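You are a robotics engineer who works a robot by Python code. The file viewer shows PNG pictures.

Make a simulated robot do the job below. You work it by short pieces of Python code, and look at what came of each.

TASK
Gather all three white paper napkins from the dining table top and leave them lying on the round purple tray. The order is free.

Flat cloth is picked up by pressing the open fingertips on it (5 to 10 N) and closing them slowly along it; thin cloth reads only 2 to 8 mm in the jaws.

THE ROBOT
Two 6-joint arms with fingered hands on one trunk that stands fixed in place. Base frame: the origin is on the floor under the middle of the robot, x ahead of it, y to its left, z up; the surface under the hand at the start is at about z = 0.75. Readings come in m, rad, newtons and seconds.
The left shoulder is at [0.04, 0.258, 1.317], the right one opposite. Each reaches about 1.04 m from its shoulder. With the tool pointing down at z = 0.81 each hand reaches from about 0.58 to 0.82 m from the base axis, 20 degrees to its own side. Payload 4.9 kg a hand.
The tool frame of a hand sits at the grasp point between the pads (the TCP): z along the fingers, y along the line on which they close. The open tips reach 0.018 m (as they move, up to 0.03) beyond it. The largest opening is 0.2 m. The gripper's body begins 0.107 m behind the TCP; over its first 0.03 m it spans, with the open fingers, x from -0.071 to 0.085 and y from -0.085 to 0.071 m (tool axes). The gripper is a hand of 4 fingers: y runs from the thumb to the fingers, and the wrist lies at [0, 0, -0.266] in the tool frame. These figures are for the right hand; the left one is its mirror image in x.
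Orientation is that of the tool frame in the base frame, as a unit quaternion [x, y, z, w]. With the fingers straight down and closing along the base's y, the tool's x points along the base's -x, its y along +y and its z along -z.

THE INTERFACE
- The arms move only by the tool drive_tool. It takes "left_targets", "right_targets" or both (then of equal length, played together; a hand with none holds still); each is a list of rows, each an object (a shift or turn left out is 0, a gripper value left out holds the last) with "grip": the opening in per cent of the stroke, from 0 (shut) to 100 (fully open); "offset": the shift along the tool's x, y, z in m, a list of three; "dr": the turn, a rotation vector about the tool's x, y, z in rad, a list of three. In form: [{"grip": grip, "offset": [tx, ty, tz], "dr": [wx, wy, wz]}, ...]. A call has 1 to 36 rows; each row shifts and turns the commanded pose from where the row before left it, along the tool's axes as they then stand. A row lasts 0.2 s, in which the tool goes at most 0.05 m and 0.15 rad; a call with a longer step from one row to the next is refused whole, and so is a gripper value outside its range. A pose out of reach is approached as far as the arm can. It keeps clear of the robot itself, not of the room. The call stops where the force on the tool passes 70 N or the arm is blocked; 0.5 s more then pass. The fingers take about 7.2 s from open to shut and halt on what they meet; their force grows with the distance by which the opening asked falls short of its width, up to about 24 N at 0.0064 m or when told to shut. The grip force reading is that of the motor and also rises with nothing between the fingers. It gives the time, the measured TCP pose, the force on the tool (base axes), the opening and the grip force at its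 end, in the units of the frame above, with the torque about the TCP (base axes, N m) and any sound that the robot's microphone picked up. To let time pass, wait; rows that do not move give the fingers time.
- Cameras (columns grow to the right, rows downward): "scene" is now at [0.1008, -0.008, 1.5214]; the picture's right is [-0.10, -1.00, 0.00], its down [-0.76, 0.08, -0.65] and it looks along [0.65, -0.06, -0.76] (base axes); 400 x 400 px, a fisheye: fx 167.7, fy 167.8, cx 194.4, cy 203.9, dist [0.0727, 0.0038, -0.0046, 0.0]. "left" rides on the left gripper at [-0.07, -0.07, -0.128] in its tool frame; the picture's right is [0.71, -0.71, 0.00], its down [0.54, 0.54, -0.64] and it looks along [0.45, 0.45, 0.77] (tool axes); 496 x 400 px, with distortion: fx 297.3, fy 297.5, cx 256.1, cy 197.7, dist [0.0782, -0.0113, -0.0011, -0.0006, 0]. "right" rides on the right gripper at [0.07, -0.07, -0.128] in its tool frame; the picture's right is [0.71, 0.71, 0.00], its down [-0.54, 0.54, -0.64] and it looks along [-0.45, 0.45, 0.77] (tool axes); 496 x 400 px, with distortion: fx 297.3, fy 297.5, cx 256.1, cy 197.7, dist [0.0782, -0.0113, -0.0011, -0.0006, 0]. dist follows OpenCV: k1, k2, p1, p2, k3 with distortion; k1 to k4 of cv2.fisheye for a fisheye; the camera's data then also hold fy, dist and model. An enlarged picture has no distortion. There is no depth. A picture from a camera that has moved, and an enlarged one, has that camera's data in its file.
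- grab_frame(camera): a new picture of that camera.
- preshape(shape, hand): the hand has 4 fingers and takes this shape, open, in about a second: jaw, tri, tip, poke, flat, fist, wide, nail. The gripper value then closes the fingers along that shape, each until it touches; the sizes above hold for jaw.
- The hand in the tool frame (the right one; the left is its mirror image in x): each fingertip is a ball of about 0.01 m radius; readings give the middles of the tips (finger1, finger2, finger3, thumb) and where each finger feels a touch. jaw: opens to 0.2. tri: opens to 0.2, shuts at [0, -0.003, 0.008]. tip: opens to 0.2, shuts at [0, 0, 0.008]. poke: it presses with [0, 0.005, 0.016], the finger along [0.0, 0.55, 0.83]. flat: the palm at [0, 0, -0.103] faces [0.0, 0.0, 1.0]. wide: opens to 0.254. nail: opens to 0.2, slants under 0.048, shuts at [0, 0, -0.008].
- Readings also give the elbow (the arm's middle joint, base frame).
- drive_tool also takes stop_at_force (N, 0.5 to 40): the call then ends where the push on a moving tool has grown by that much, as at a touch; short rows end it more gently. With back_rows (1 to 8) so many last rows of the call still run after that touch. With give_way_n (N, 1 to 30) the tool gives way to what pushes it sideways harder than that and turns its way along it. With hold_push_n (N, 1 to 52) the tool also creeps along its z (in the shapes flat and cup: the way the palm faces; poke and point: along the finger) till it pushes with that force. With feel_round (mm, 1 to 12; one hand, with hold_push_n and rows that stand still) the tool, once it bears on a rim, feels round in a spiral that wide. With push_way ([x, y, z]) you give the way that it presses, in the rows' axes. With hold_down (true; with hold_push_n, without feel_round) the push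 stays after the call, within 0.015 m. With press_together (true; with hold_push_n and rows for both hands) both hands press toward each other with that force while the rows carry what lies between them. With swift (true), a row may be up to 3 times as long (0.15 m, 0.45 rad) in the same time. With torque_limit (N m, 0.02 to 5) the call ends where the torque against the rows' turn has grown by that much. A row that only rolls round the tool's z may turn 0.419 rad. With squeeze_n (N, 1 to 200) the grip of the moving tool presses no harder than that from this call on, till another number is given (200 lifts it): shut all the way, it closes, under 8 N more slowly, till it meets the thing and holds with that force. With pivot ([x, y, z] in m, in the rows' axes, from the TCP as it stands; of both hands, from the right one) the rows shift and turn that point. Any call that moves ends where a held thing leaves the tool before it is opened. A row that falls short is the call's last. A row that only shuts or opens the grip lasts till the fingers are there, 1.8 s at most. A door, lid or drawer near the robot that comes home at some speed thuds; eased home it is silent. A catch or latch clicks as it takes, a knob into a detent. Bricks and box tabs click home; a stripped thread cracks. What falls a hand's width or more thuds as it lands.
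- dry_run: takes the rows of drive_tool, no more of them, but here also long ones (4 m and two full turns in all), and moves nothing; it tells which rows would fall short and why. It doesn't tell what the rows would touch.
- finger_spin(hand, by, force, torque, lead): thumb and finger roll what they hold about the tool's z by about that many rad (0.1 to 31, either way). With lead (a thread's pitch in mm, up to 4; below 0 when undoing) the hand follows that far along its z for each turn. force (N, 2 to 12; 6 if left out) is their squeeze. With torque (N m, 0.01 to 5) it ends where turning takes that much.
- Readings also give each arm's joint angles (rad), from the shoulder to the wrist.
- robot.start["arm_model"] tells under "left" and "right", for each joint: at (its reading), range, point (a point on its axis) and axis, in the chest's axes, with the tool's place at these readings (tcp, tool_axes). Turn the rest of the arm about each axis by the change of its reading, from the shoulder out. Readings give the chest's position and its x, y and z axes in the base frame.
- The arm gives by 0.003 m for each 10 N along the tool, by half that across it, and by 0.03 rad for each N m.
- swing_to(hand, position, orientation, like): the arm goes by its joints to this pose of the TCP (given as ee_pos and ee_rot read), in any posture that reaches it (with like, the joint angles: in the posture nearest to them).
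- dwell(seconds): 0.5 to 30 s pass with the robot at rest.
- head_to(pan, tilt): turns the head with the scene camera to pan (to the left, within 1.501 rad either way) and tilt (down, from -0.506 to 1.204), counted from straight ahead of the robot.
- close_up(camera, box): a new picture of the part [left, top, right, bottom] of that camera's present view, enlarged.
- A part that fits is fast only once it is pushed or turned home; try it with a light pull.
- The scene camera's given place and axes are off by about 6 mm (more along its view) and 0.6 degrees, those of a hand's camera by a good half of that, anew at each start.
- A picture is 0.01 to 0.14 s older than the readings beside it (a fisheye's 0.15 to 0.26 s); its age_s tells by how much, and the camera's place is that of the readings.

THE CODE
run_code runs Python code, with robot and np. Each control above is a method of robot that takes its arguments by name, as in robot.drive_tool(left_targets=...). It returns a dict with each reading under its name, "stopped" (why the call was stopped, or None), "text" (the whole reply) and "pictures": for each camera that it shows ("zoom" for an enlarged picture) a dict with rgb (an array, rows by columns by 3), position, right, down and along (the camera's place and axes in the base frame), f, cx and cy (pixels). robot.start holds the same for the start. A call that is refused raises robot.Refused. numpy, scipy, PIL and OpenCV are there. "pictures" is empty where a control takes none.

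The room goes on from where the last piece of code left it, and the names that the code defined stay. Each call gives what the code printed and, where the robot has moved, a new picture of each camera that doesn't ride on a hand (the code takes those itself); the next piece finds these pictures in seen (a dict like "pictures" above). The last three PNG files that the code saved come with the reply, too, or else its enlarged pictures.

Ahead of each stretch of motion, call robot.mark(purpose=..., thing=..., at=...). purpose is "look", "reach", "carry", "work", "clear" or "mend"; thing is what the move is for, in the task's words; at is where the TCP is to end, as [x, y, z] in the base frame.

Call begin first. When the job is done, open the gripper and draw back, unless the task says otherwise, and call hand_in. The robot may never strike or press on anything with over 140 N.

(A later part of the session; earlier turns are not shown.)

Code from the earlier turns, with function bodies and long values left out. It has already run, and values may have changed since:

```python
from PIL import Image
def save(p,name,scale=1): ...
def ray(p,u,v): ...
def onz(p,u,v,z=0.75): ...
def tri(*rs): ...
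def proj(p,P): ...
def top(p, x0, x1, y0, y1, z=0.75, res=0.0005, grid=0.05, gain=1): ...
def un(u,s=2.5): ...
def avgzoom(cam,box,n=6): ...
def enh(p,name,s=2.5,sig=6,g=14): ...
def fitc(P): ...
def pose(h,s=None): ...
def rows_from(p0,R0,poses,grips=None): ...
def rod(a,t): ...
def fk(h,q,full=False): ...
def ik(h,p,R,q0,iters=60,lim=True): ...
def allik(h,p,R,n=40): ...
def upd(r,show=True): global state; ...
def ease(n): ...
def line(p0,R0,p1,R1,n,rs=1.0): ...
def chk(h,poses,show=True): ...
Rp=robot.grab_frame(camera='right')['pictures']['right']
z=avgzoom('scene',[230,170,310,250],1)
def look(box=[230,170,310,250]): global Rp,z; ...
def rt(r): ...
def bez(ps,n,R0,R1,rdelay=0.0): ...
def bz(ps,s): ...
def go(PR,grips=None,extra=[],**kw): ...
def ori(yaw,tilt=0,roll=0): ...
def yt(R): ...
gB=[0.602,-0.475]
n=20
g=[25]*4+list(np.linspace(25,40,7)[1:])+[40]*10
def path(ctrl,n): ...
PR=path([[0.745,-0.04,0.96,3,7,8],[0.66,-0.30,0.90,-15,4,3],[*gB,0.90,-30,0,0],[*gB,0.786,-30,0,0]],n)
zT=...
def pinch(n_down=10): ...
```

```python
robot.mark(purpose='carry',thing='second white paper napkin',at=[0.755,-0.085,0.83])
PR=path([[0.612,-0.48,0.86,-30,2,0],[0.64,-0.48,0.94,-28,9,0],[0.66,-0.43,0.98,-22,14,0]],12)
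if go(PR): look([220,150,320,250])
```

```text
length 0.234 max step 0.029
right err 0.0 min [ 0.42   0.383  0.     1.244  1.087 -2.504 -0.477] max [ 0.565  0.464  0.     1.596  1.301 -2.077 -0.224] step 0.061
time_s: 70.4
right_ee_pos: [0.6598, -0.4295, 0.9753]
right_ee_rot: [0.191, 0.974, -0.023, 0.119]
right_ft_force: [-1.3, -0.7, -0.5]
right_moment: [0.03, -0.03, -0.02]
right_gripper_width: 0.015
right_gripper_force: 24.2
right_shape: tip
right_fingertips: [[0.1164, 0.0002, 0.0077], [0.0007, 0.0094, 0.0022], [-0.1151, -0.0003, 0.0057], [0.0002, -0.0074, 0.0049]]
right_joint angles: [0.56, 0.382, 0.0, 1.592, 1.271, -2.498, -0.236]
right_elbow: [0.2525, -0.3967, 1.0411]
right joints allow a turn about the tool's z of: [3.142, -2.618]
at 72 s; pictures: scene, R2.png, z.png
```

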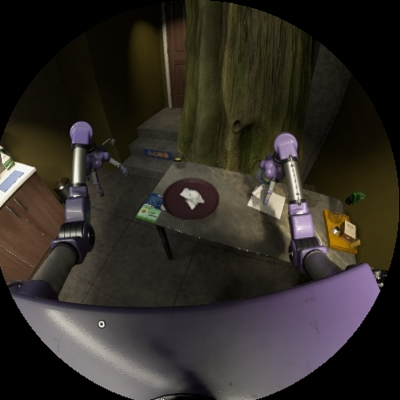

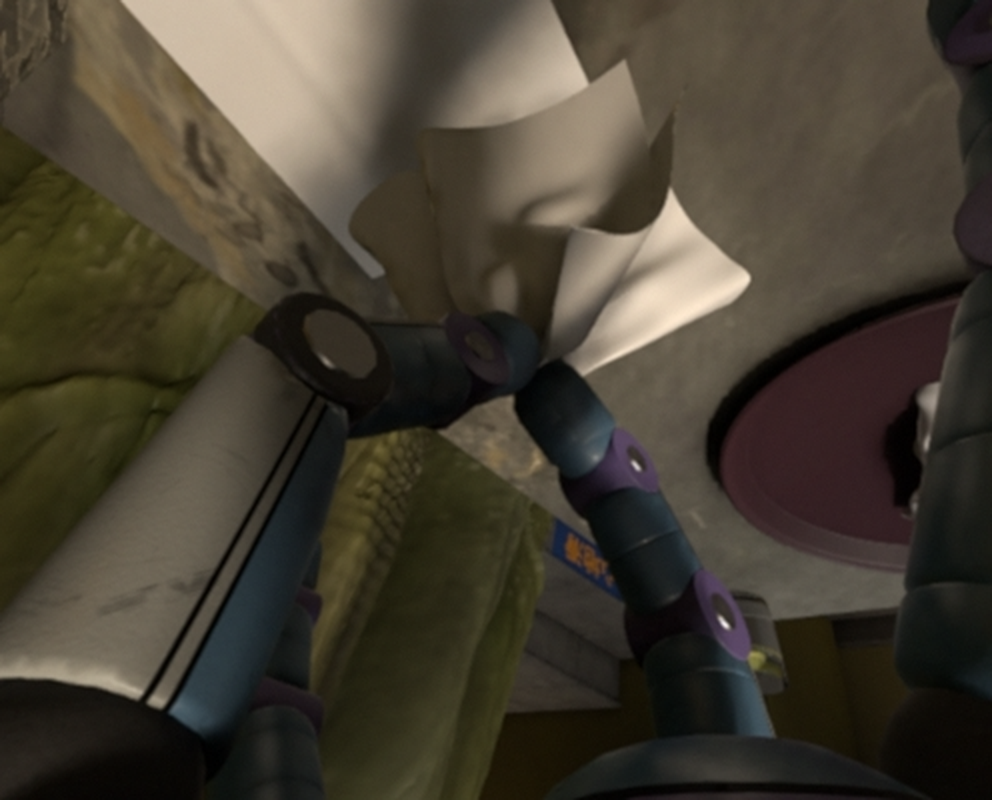

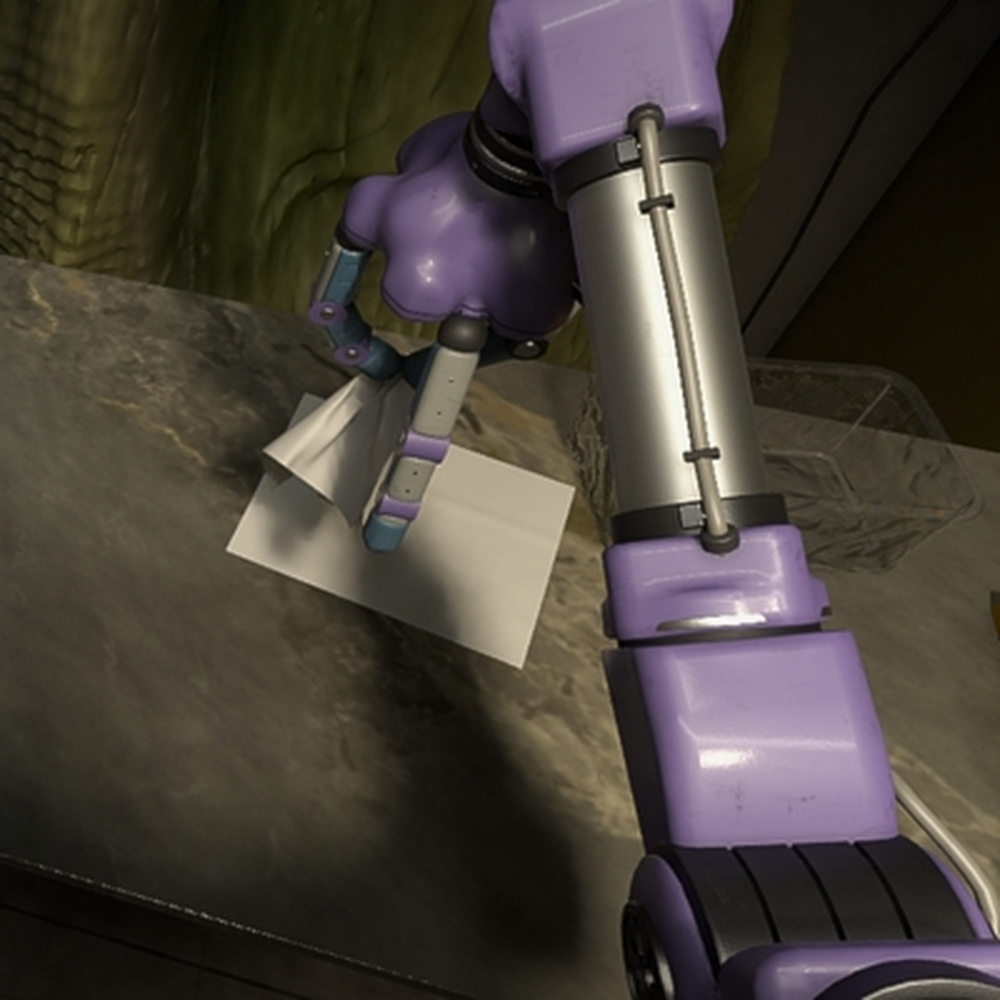

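```python
cC=np.array([onz(z,un(u),un(v),0.764) for u,v in [(226,550),(522,668),(574,487),(305,393)]]); print(cC,cC.mean(0))
print([onz(zT,un(u,2),un(v,2),0.775)[:2] for u,v in [(305,350),(372,290),(540,425),(425,493)]])
robot.mark(purpose='carry',thing='second white paper napkin',at=[0.755,-0.105,0.825])
PR=path([[0.70,-0.33,1.02,-15,18,0],[0.79,-0.16,1.04,-3,16,2],[0.80,-0.10,1.02,3,13,4],[0.79,-0.105,0.90,3,10,5],[0.755,-0.105,0.825,3,5,5]],26)
print(np.array([p for p,_ in PR])[8::2])
if go(PR): look([150,150,240,240])
```

```text
[[ 0.701 -0.39   0.764]
 [ 0.577 -0.562  0.764]
 [ 0.737 -0.679  0.764]
 [ 0.861 -0.508  0.764]] [ 0.719 -0.535  0.764]
[array([0.818, 0.01 ]), array([ 0.868, -0.036]), array([ 0.74, -0.13]), array([ 0.695, -0.055])]
length 0.496 max step 0.029
[[ 0.714 -0.308  1.01 ]
 [ 0.736 -0.259  1.015]
 [ 0.758 -0.207  1.012]
 [ 0.777 -0.157  0.995]
 [ 0.784 -0.122  0.956]
 [ 0.78  -0.109  0.909]
 [ 0.771 -0.105  0.87 ]
 [ 0.762 -0.105  0.842]
 [ 0.756 -0.105  0.827]]
right err 0.0001 min [ 0.56  -0.196  0.     0.749  0.539 -2.539 -0.906] max [ 0.904  0.376  0.     1.597  1.26  -1.843 -0.243] step 0.083
time_s: 78.0
right_ee_pos: [0.7536, -0.1046, 0.8252]
right_ee_rot: [-0.03, 0.998, 0.047, 0.04]
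right_ft_force: [-0.6, -0.4, -0.3]
right_moment: [-0.01, 0.0, -0.04]
right_gripper_width: 0.0149
right_gripper_force: 24.0
right_shape: tip
right_fingertips: [[0.1164, 0.0002, 0.0077], [0.0009, 0.0105, 0.0013], [-0.1151, -0.0003, 0.0057], [0.0002, -0.0074, 0.0049]]
right_joint angles: [0.855, -0.187, 0.0, 0.757, 0.55, -1.854, -0.908]
right_elbow: [0.3362, -0.1893, 1.1011]
right joints allow a turn about the tool's z of: [3.84, -2.094]
at 78 s; pictures: scene, R2.png, z.png
```

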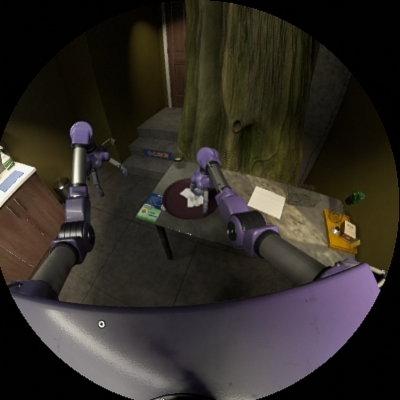

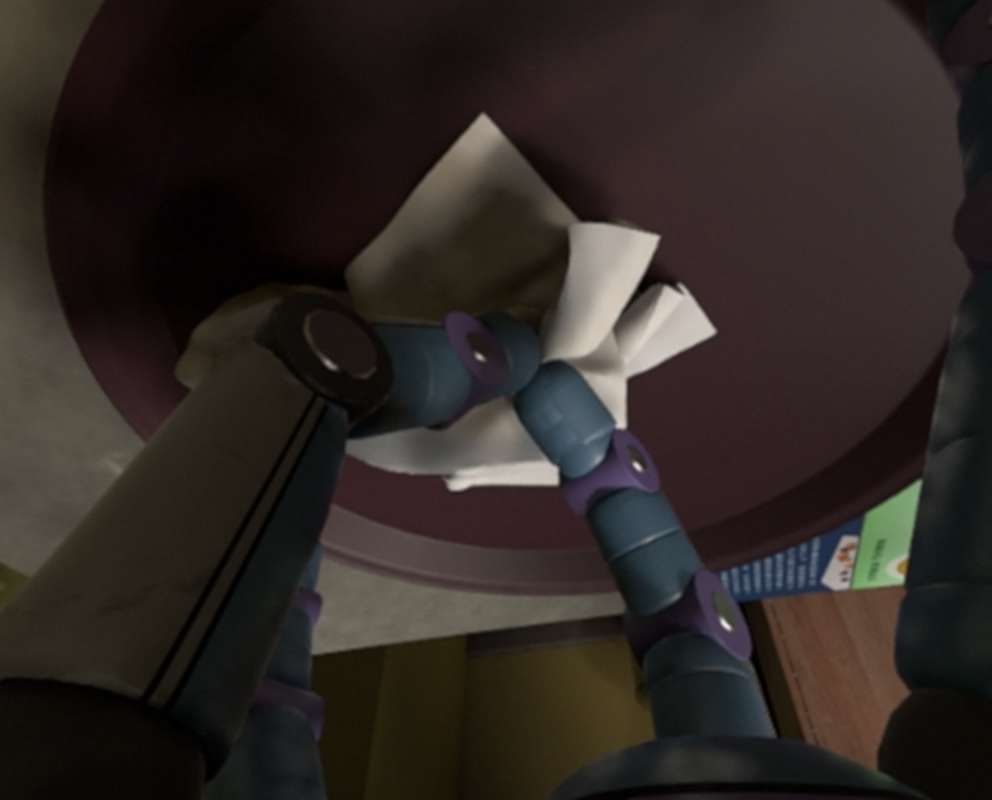

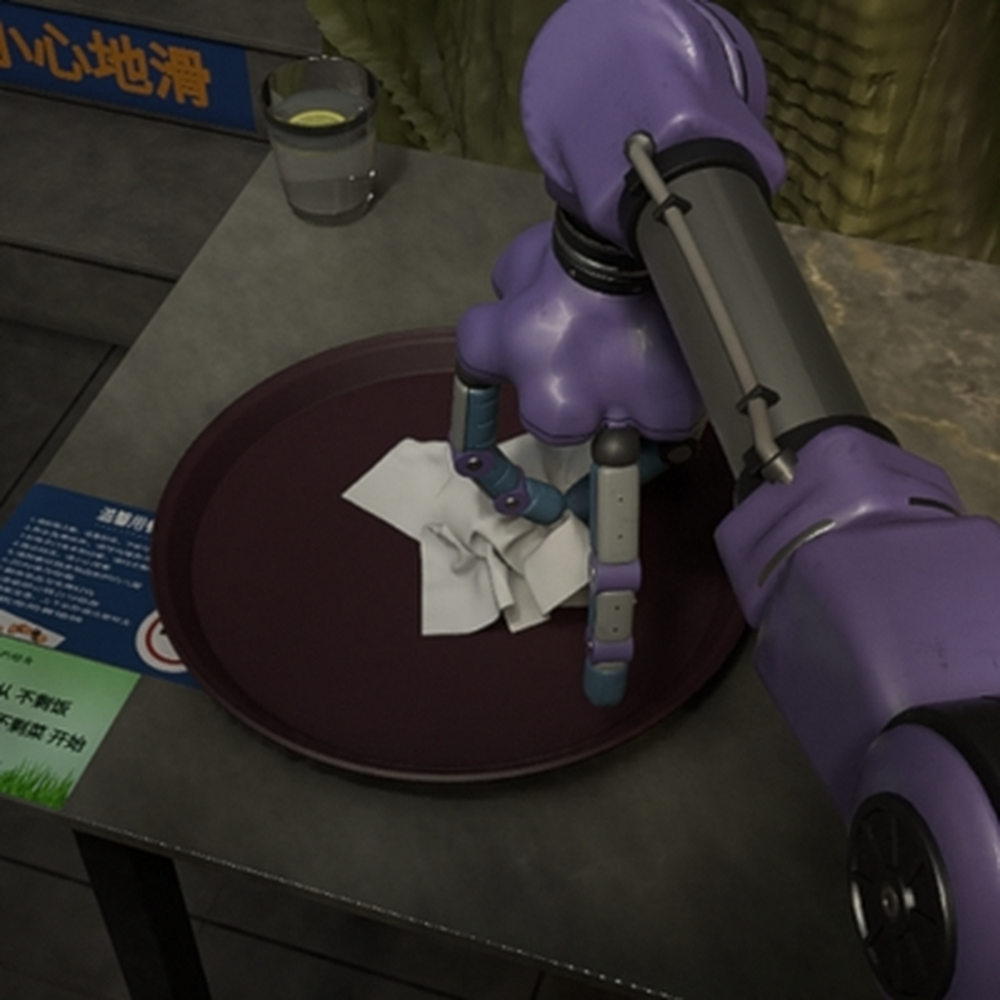

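```python
robot.mark(purpose='clear',thing='second white paper napkin',at=[0.754,-0.105,0.825])
r=upd(robot.drive_tool(right_targets=[{'grip':25}]))
Rq=robot.grab_frame(camera='right')['pictures']['right']; save(Rq,'Rq.png',2)
gC=[0.707,-0.505]
n=19
PR=path([[0.752,-0.11,0.96,0,7,5],[0.73,-0.32,0.90,-18,5,2],[*gC,0.89,-33,0,0],[*gC,0.784,-33,0,0]],n)
g=[25]*4+list(np.linspace(25,40,7)[1:])+[40]*9
Q,E=chk('right',PR); print(Q[-1], ik('right',[*gC,0.76],ori(-33),Q[-1]))
```

```text
t 79.4 stopped None
   right_ee_pos [0.7538, -0.1045, 0.8254]
   right_ee_rot [-0.03, 0.998, 0.047, 0.042]
   right_ft_force [-0.1, -0.9, -0.9]
   right_gripper_width 0.0494
   right_gripper_force 0.0
   right_fingertips [[0.1459, 0.0006, -0.0136], [0.0001, 0.0351, 0.0084], [-0.146, -0.0003, -0.0126], [-0.0005, -0.0355, 0.0081]]
   right_joint angles [0.855, -0.187, 0.0, 0.759, 0.55, -1.854, -0.908]
length 0.496 max step 0.039
right err 0.0 min [ 0.769 -0.19   0.     0.545  0.553 -2.278 -0.9  ] max [ 0.892  0.349  0.     1.121  0.963 -1.769 -0.481] step 0.093
[ 0.892  0.345  0.     0.545  0.763 -1.769 -0.741] (array([ 0.944,  0.334,  0.   ,  0.394,  0.688, -1.636, -0.818]), np.float64(3.688980255921176e-05))
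at 80 s; pictures: scene, Rq.png
```

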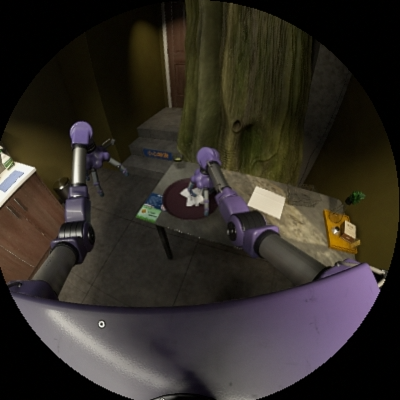

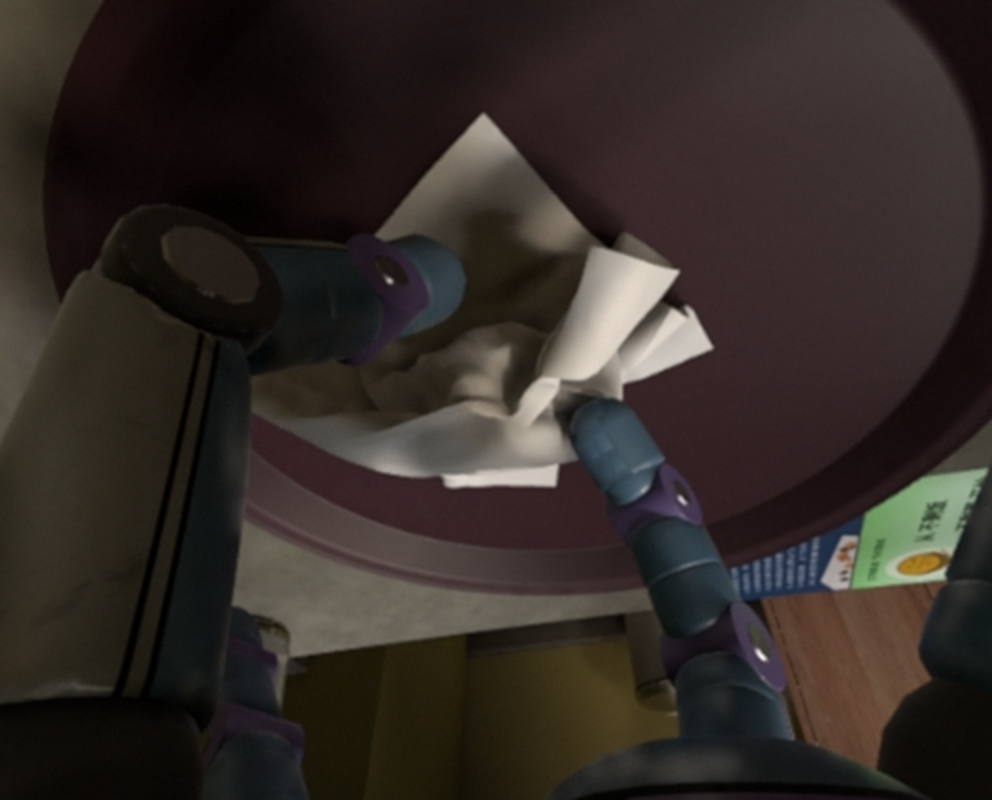

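```python
robot.mark(purpose='clear',thing='second white paper napkin',at=[0.752,-0.11,0.89])
PR=path([[0.753,-0.104,0.86,2,6,5],[0.752,-0.11,0.89,0,6,4]],6)
if go(PR,list(np.linspace(25,40,7)[1:])): look([150,150,240,240])
```

```text
length 0.065 max step 0.016
right err 0.0 min [ 0.834 -0.207  0.     0.777  0.553 -2.073 -0.897] max [ 0.85  -0.19   0.     0.949  0.617 -1.868 -0.741] step 0.053
time_s: 81.1
right_ee_pos: [0.7519, -0.1121, 0.8894]
right_ee_rot: [-0.004, 0.998, 0.035, 0.053]
right_ft_force: [-0.4, 0.2, -0.8]
right_moment: [-0.01, 0.01, -0.03]
right_gripper_width: 0.0791
right_gripper_force: 0.0
right_shape: tip
right_fingertips: [[0.1456, 0.0, -0.0139], [-0.0001, 0.0501, 0.0079], [-0.146, -0.0003, -0.0126], [-0.0001, -0.0506, 0.0076]]
right_joint angles: [0.833, -0.204, 0.0, 0.958, 0.621, -2.079, -0.742]
right_elbow: [0.3304, -0.1826, 1.0911]
right joints allow a turn about the tool's z of: [3.665, -2.269]
at 81 s; pictures: scene, R2.png, z.png
```

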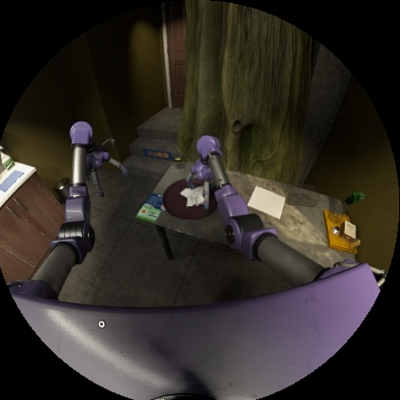

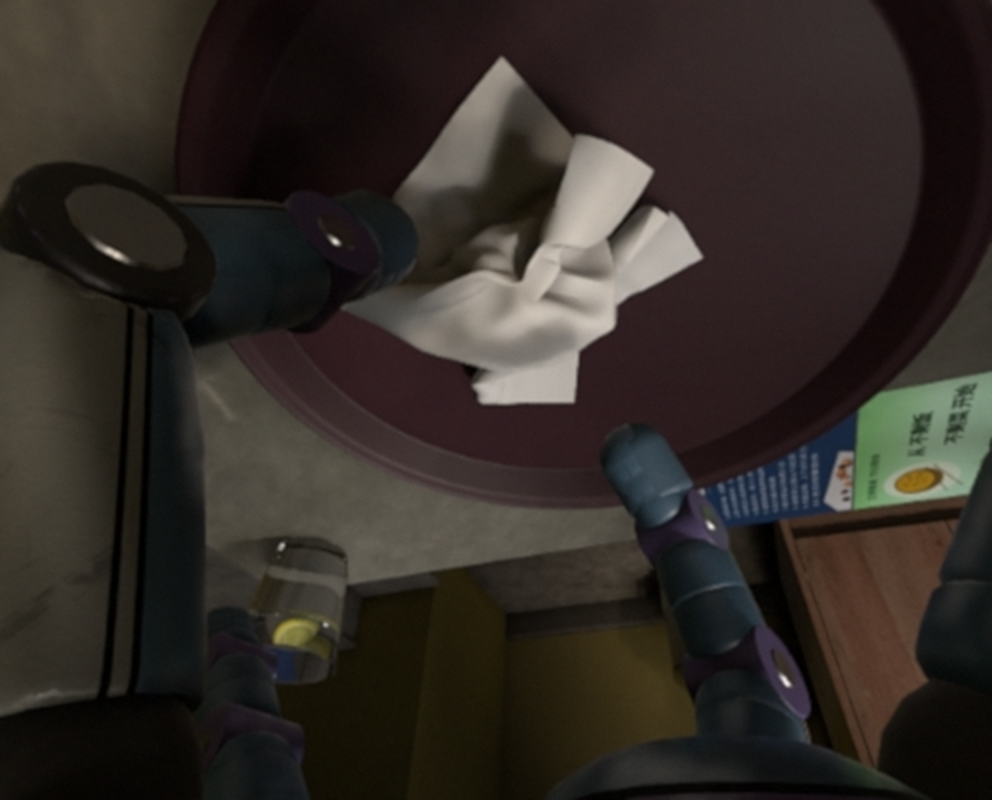

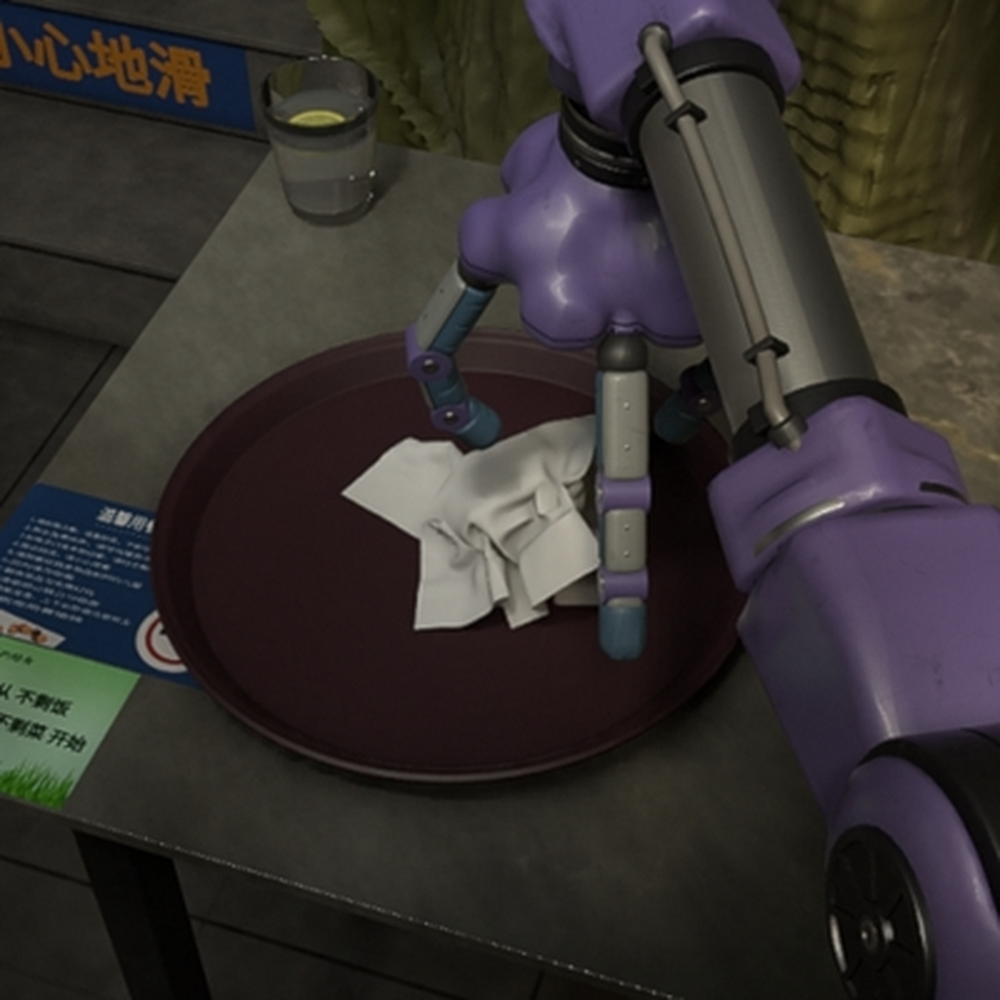

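```python
gC=[0.70,-0.503]
robot.mark(purpose='reach',thing='third white paper napkin',at=[*gC,0.769])
PR=path([[0.735,-0.28,0.90,-15,5,2],[*gC,0.88,-33,0,0],[*gC,0.783,-33,0,0]],17)
if go(PR):
    look()
    zT=avgzoom('scene',[150,160,230,240],1); Image.fromarray(top(zT,0.58,1.0,-0.26,0.16,z=0.775,gain=1.3)).save('zT.png')
```

```text
length 0.437 max step 0.039
right err 0.0001 min [ 0.756 -0.198  0.     0.627  0.625 -2.238 -0.741] max [ 0.842  0.354  0.     1.1    0.953 -1.814 -0.493] step 0.084
time_s: 84.8
right_ee_pos: [0.6983, -0.5035, 0.7841]
right_ee_rot: [0.284, 0.959, -0.001, -0.001]
right_ft_force: [-0.4, 0.6, 0.4]
right_moment: [0.01, 0.0, 0.0]
right_gripper_width: 0.0792
right_gripper_force: 0.0
right_shape: tip
right_fingertips: [[0.1456, 0.0, -0.0139], [-0.0001, 0.0501, 0.0079], [-0.146, -0.0003, -0.0126], [-0.0001, -0.0506, 0.0076]]
right_joint angles: [0.833, 0.351, 0.0, 0.651, 0.812, -1.838, -0.691]
right_elbow: [0.3177, -0.3857, 1.1074]
right joints allow a turn about the tool's z of: [3.665, -2.269]
at 85 s; pictures: scene, R2.png, z.png, zT.png
```

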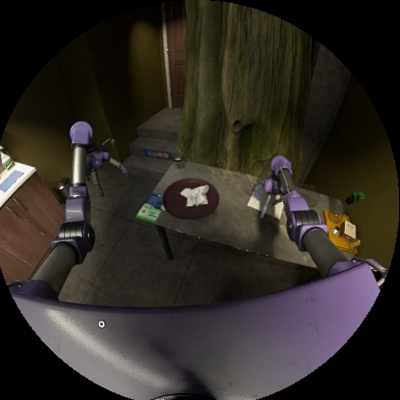

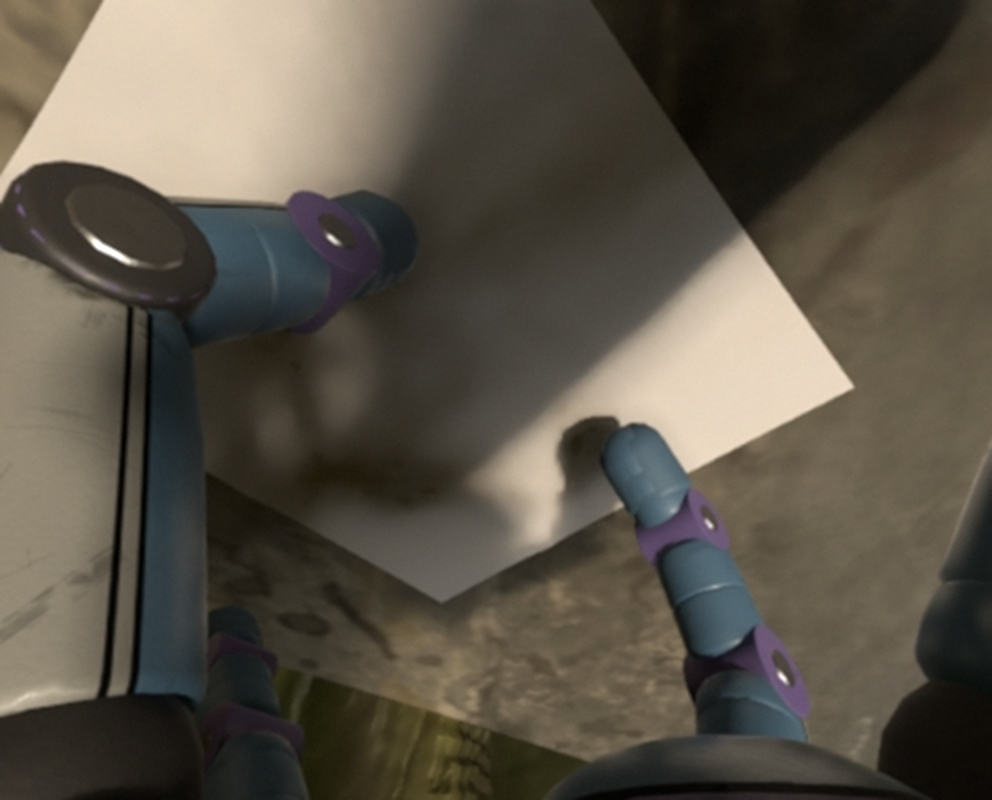

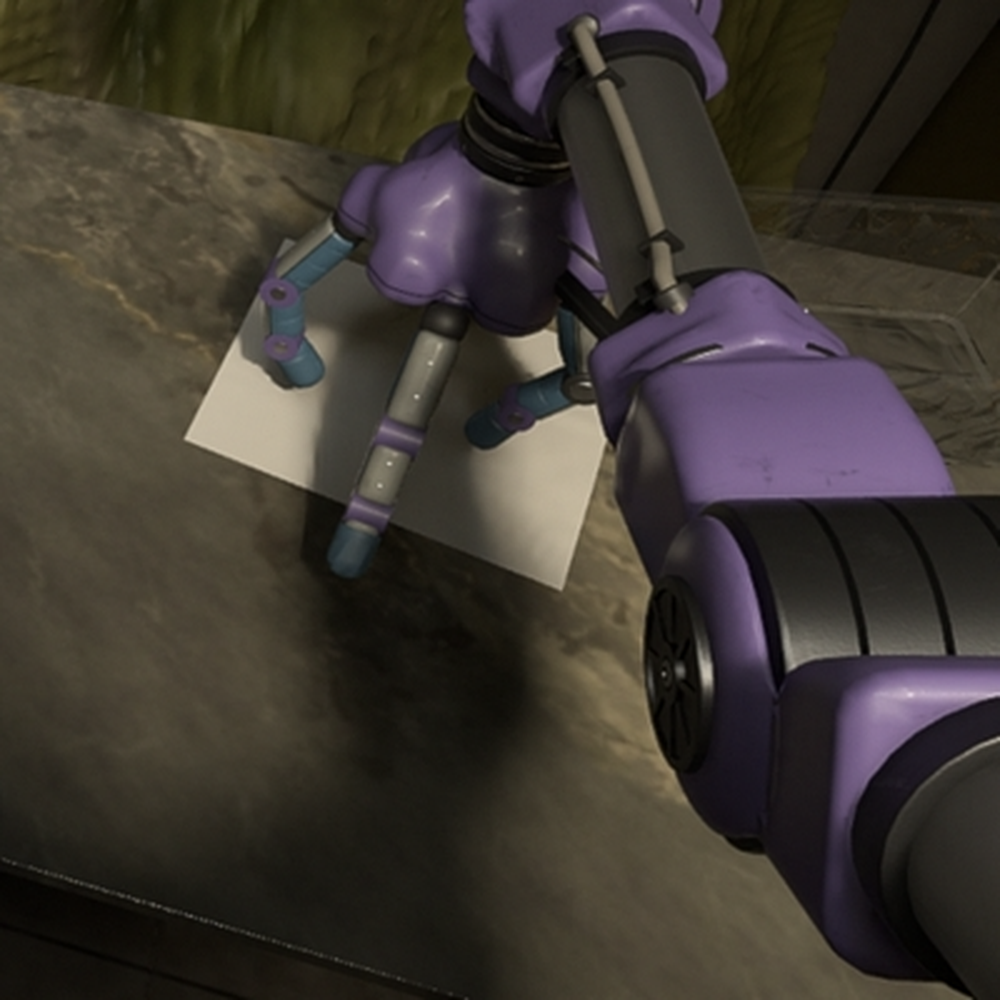

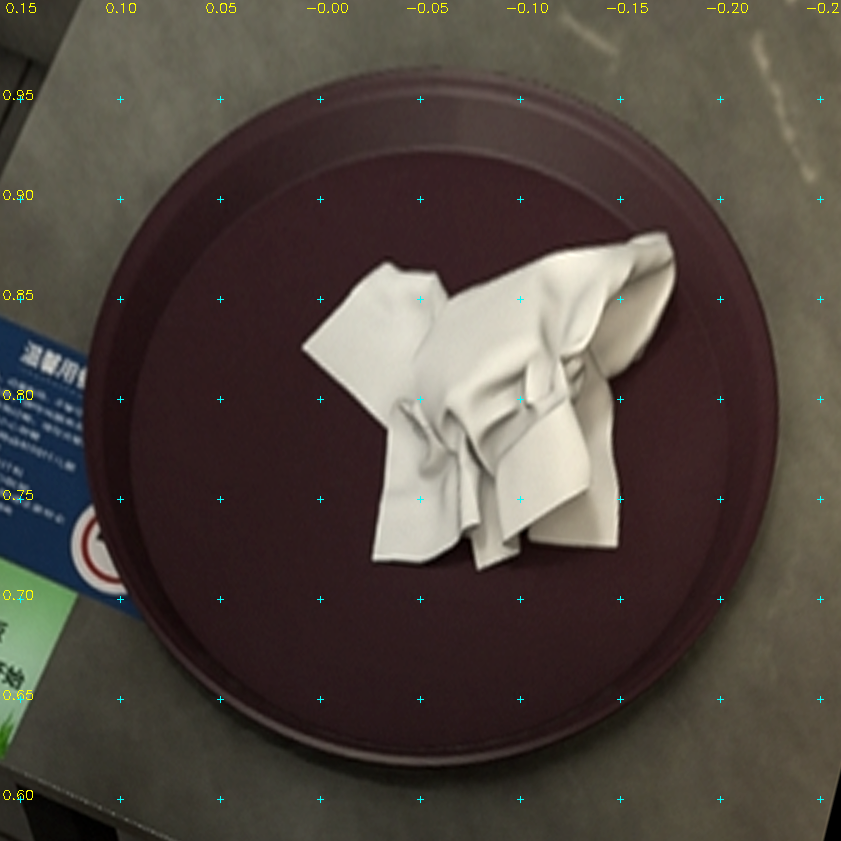

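```python
pinch(8); look()
```

```text
t 87.0 stopped stopped in row 8 (right hand): the force on the tool changed by as much as was asked; the commanded pose now lies on the row's line, as far along as the tool got
   right_ee_pos [0.6979, -0.5016, 0.7705]
   right_ee_rot [0.284, 0.959, -0.001, 0.0]
   right_ft_force [-0.4, -0.2, 0.9]
   right_gripper_width 0.0796
   right_gripper_force 0.0
   right_fingertips [[0.1456, 0.0, -0.0139], [0.0006, 0.0491, 0.0087], [-0.146, -0.0003, -0.0126], [-0.0001, -0.0506, 0.0076]]
   right_joint angles [0.84, 0.344, 0.0, 0.599, 0.777, -1.775, -0.726]
time_s: 88.9
right_ee_pos: [0.6991, -0.5007, 0.7687]
right_ee_rot: [0.284, 0.959, -0.002, 0.001]
right_ft_force: [0.5, 0.6, 5.0]
right_mean force: [-0.08, 0.22, 4.43]
right_moment: [-0.06, 0.02, -0.01]
right_gripper_width: 0.0679
right_gripper_force: 0.0
right_shape: tip
right_fingertips: [[0.1419, 0.0003, -0.0099], [-0.0006, 0.0411, 0.0068], [-0.1453, -0.0007, -0.0116], [-0.0006, -0.0423, 0.0063]]
right_joint angles: [0.845, 0.342, 0.0, 0.588, 0.768, -1.763, -0.733]
right_elbow: [0.3246, -0.3826, 1.1061]
right joints allow a turn about the tool's z of: [3.665, -2.269]
stopped in row 4 (right hand): the held thing left the tool; the commanded pose is now the measured one
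time_s: 92.6
right_ee_pos: [0.6979, -0.5038, 0.7642]
right_ee_rot: [0.286, 0.958, -0.003, 0.0]
right_ft_force: [-0.2, -1.2, 6.1]
right_mean force: [-0.59, -0.69, 6.49]
right_moment: [-0.06, 0.0, -0.01]
right_gripper_width: 0.0167
right_gripper_force: 23.7
right_shape: tip
right_fingertips: [[0.1254, 0.0002, 0.0012], [-0.0001, 0.0095, 0.0033], [-0.1278, 0.0, 0.0006], [0.0004, -0.0091, 0.0034]]
right_joint angles: [0.85, 0.342, 0.0, 0.571, 0.757, -1.747, -0.744]
right_elbow: [0.3257, -0.3813, 1.1094]
right joints allow a turn about the tool's z of: [3.665, -2.269]
at 93 s; pictures: scene, R2.png, z.png
```

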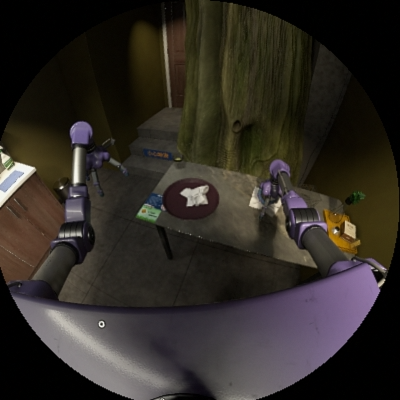

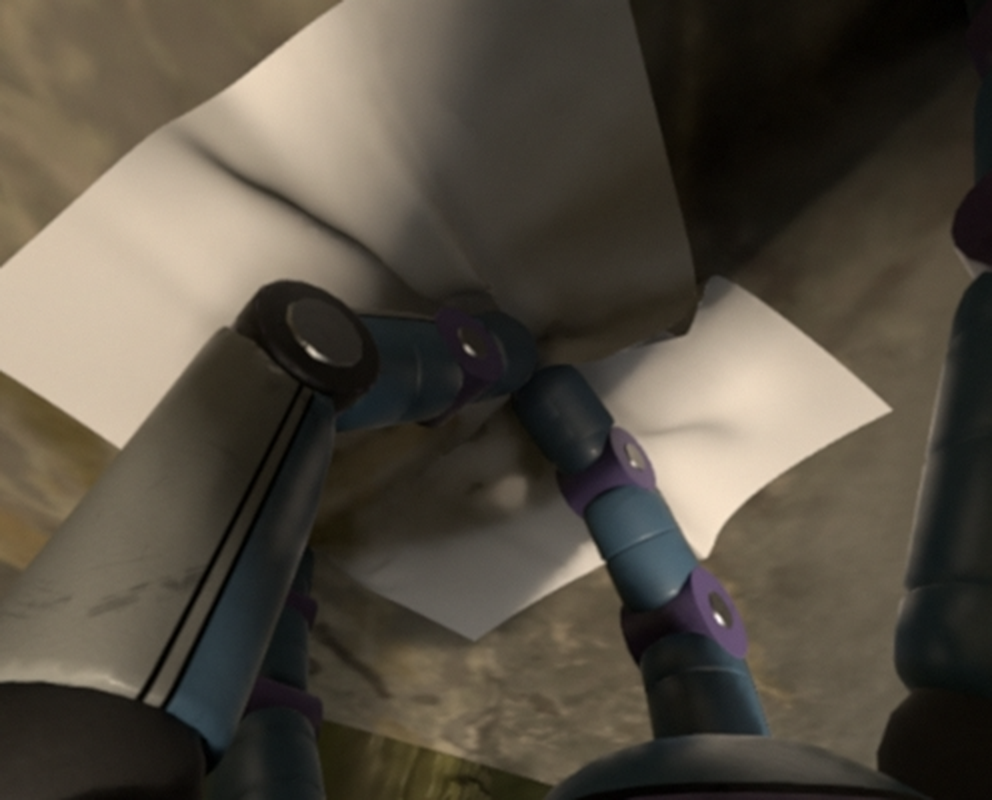

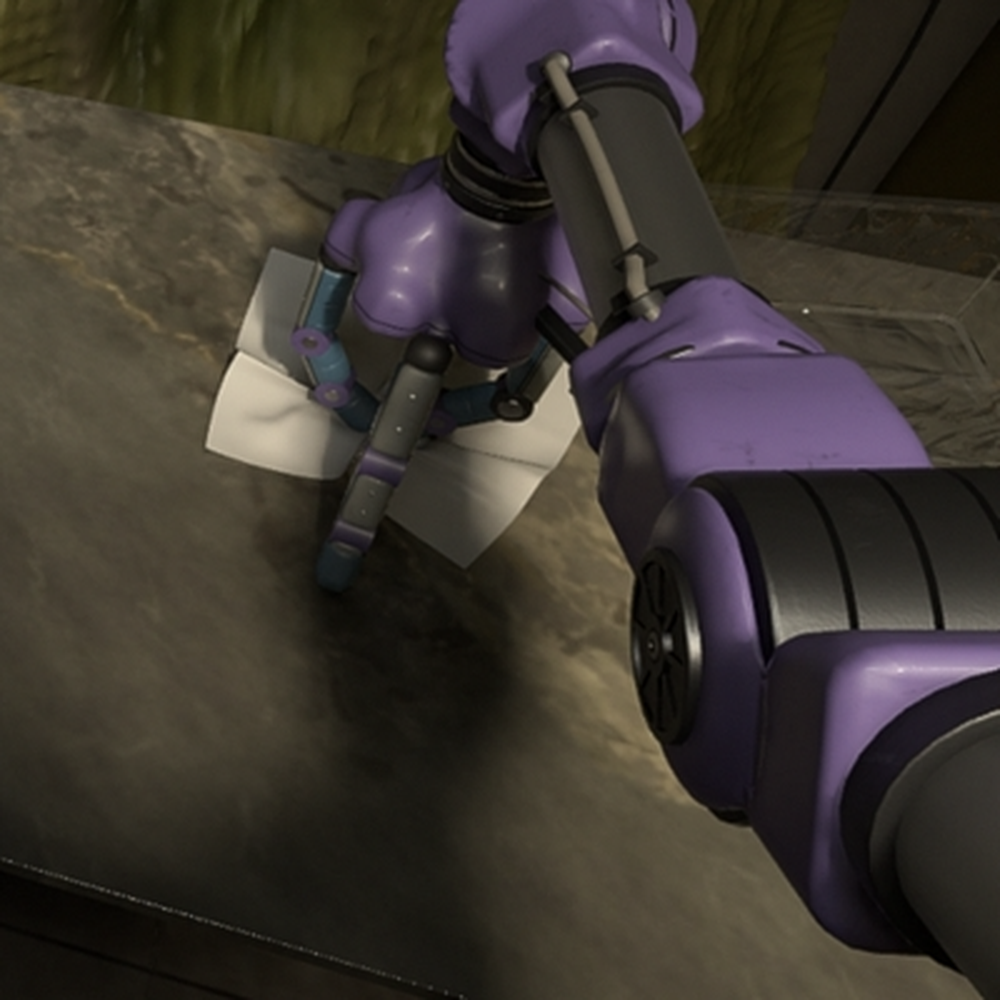

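```python
robot.mark(purpose='carry',thing='third white paper napkin',at=[0.74,-0.01,0.825])
PR=path([[0.698,-0.503,0.86,-32,2,0],[0.70,-0.49,0.94,-28,8,0],[0.705,-0.43,0.98,-22,12,1]],12)
if go(PR): look([220,150,320,250])
```

```text
length 0.238 max step 0.03
right err 0.0 min [ 0.703  0.329  0.     0.589  0.767 -2.415 -0.732] max [ 0.844  0.382  0.     1.379  1.159 -1.763 -0.359] step 0.102
time_s: 96.0
right_ee_pos: [0.7041, -0.4298, 0.978]
right_ee_rot: [0.188, 0.977, -0.012, 0.103]
right_ft_force: [1.0, 0.4, -0.1]
right_moment: [0.0, -0.01, 0.06]
right_gripper_width: 0.0167
right_gripper_force: 23.6
right_shape: tip
right_fingertips: [[0.1156, 0.0005, 0.0065], [-0.0001, 0.0095, 0.0033], [-0.1142, 0.0005, 0.0063], [0.0004, -0.0091, 0.0034]]
right_joint angles: [0.7, 0.328, 0.0, 1.381, 1.157, -2.416, -0.36]
right_elbow: [0.2914, -0.3772, 1.0693]
right joints allow a turn about the tool's z of: [3.316, -2.618]
at 97 s; pictures: scene, R2.png, z.png
```

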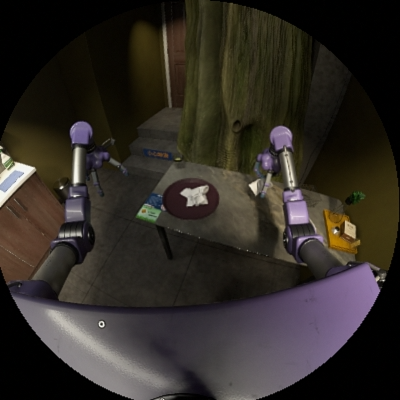

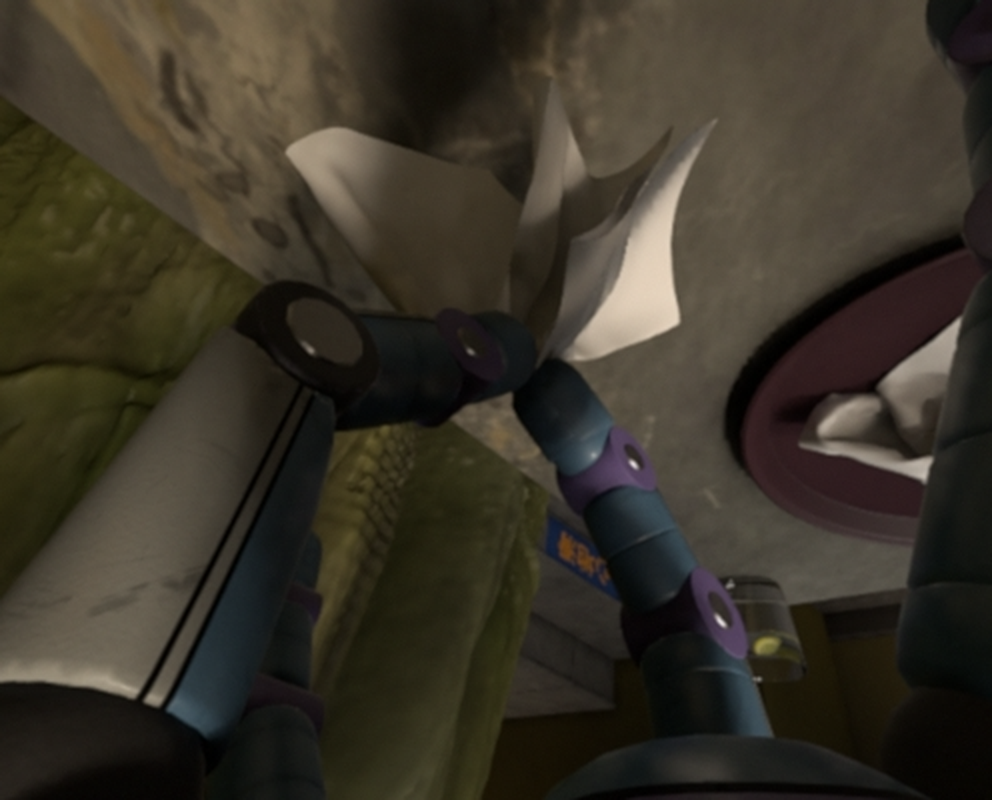

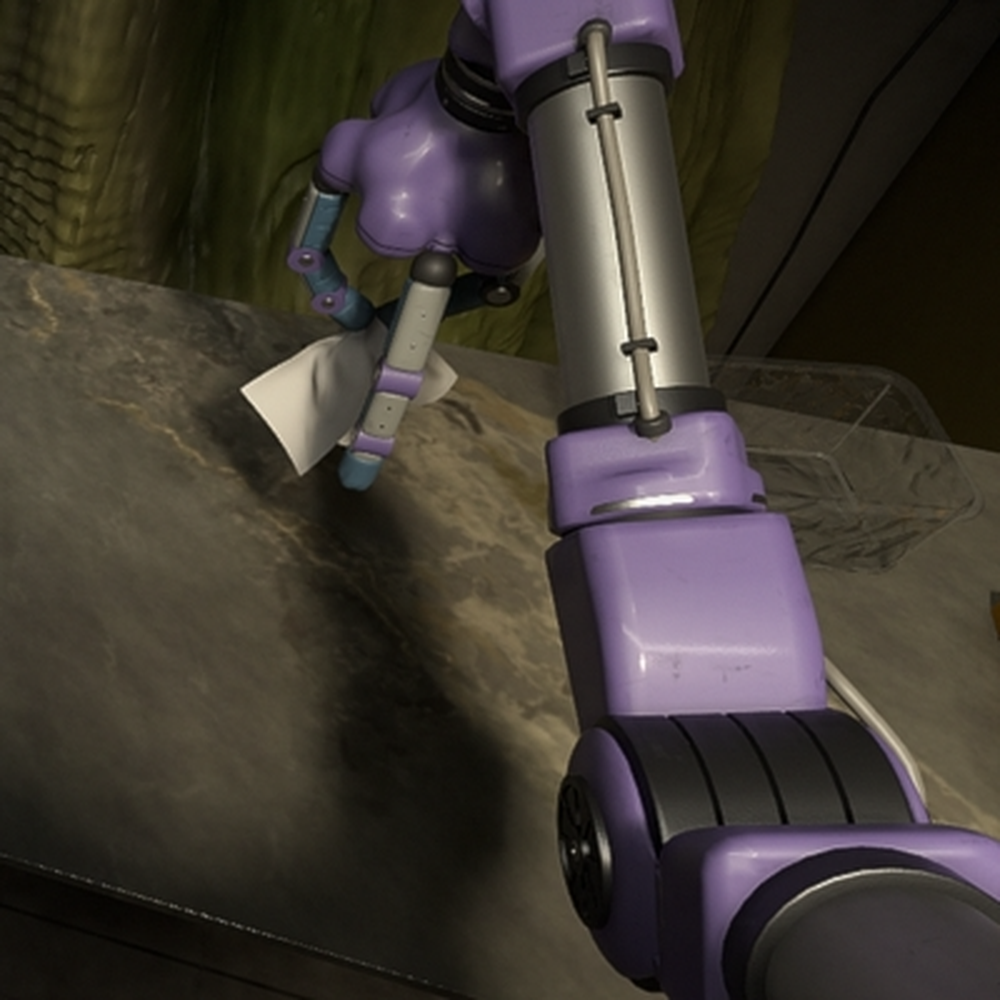

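```python
print(tri(ray(z,un(240),un(388)),ray(Rp,un(680,2),un(322,2))),tri(ray(z,un(300),un(476)),ray(Rp,un(716,2),un(120,2))),tri(ray(z,un(458),un(375)),ray(Rp,un(287,2),un(150,2))))
robot.mark(purpose='carry',thing='third white paper napkin',at=[0.73,-0.03,0.825])
PR=path([[0.725,-0.30,1.02,-14,16,2],[0.76,-0.08,1.04,-2,16,8],[0.755,-0.02,1.02,3,12,11],[0.745,-0.03,0.90,3,8,12],[0.73,-0.03,0.825,3,4,12]],27)
print(np.array([p for p,_ in PR])[8::2])
if go(PR): look([150,150,240,240])
```

```text
(array([ 0.716, -0.366,  0.916]), [np.float64(0.0012786520786275202), np.float64(0.0012786520786276388)]) (array([ 0.657, -0.393,  0.892]), [np.float64(0.0005872832274925919), np.float64(0.0005872832274926468)]) (array([ 0.708, -0.509,  0.924]), [np.float64(0.0006815058382628222), np.float64(0.0006815058382630704)])
length 0.544 max step 0.03
[[ 0.725 -0.294  1.008]
 [ 0.733 -0.238  1.014]
 [ 0.74  -0.179  1.015]
 [ 0.746 -0.12   1.007]
 [ 0.749 -0.068  0.982]
 [ 0.746 -0.039  0.938]
 [ 0.741 -0.031  0.893]
 [ 0.736 -0.03   0.857]
 [ 0.732 -0.03   0.833]
 [ 0.73  -0.03   0.825]]
right err 0.0001 min [ 0.7   -0.285  0.     0.808  0.614 -2.495 -0.857] max [ 0.822  0.325  0.     1.446  1.157 -1.864 -0.346] step 0.062
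time_s: 103.7
right_ee_pos: [0.7312, -0.0301, 0.8269]
right_ee_rot: [-0.031, 0.993, 0.108, 0.033]
right_ft_force: [0.1, 0.2, 0.0]
right_moment: [0.0, 0.01, -0.02]
right_gripper_width: 0.0167
right_gripper_force: 24.1
right_shape: tip
right_fingertips: [[0.1156, 0.0005, 0.0065], [-0.0001, 0.0095, 0.0033], [-0.1142, 0.0005, 0.0063], [0.0004, -0.0091, 0.0034]]
right_joint angles: [0.806, -0.26, 0.0, 0.817, 0.62, -1.868, -0.857]
right_elbow: [0.3206, -0.1611, 1.0913]
right joints allow a turn about the tool's z of: [3.84, -2.094]
at 104 s; pictures: scene, R2.png, z.png
```

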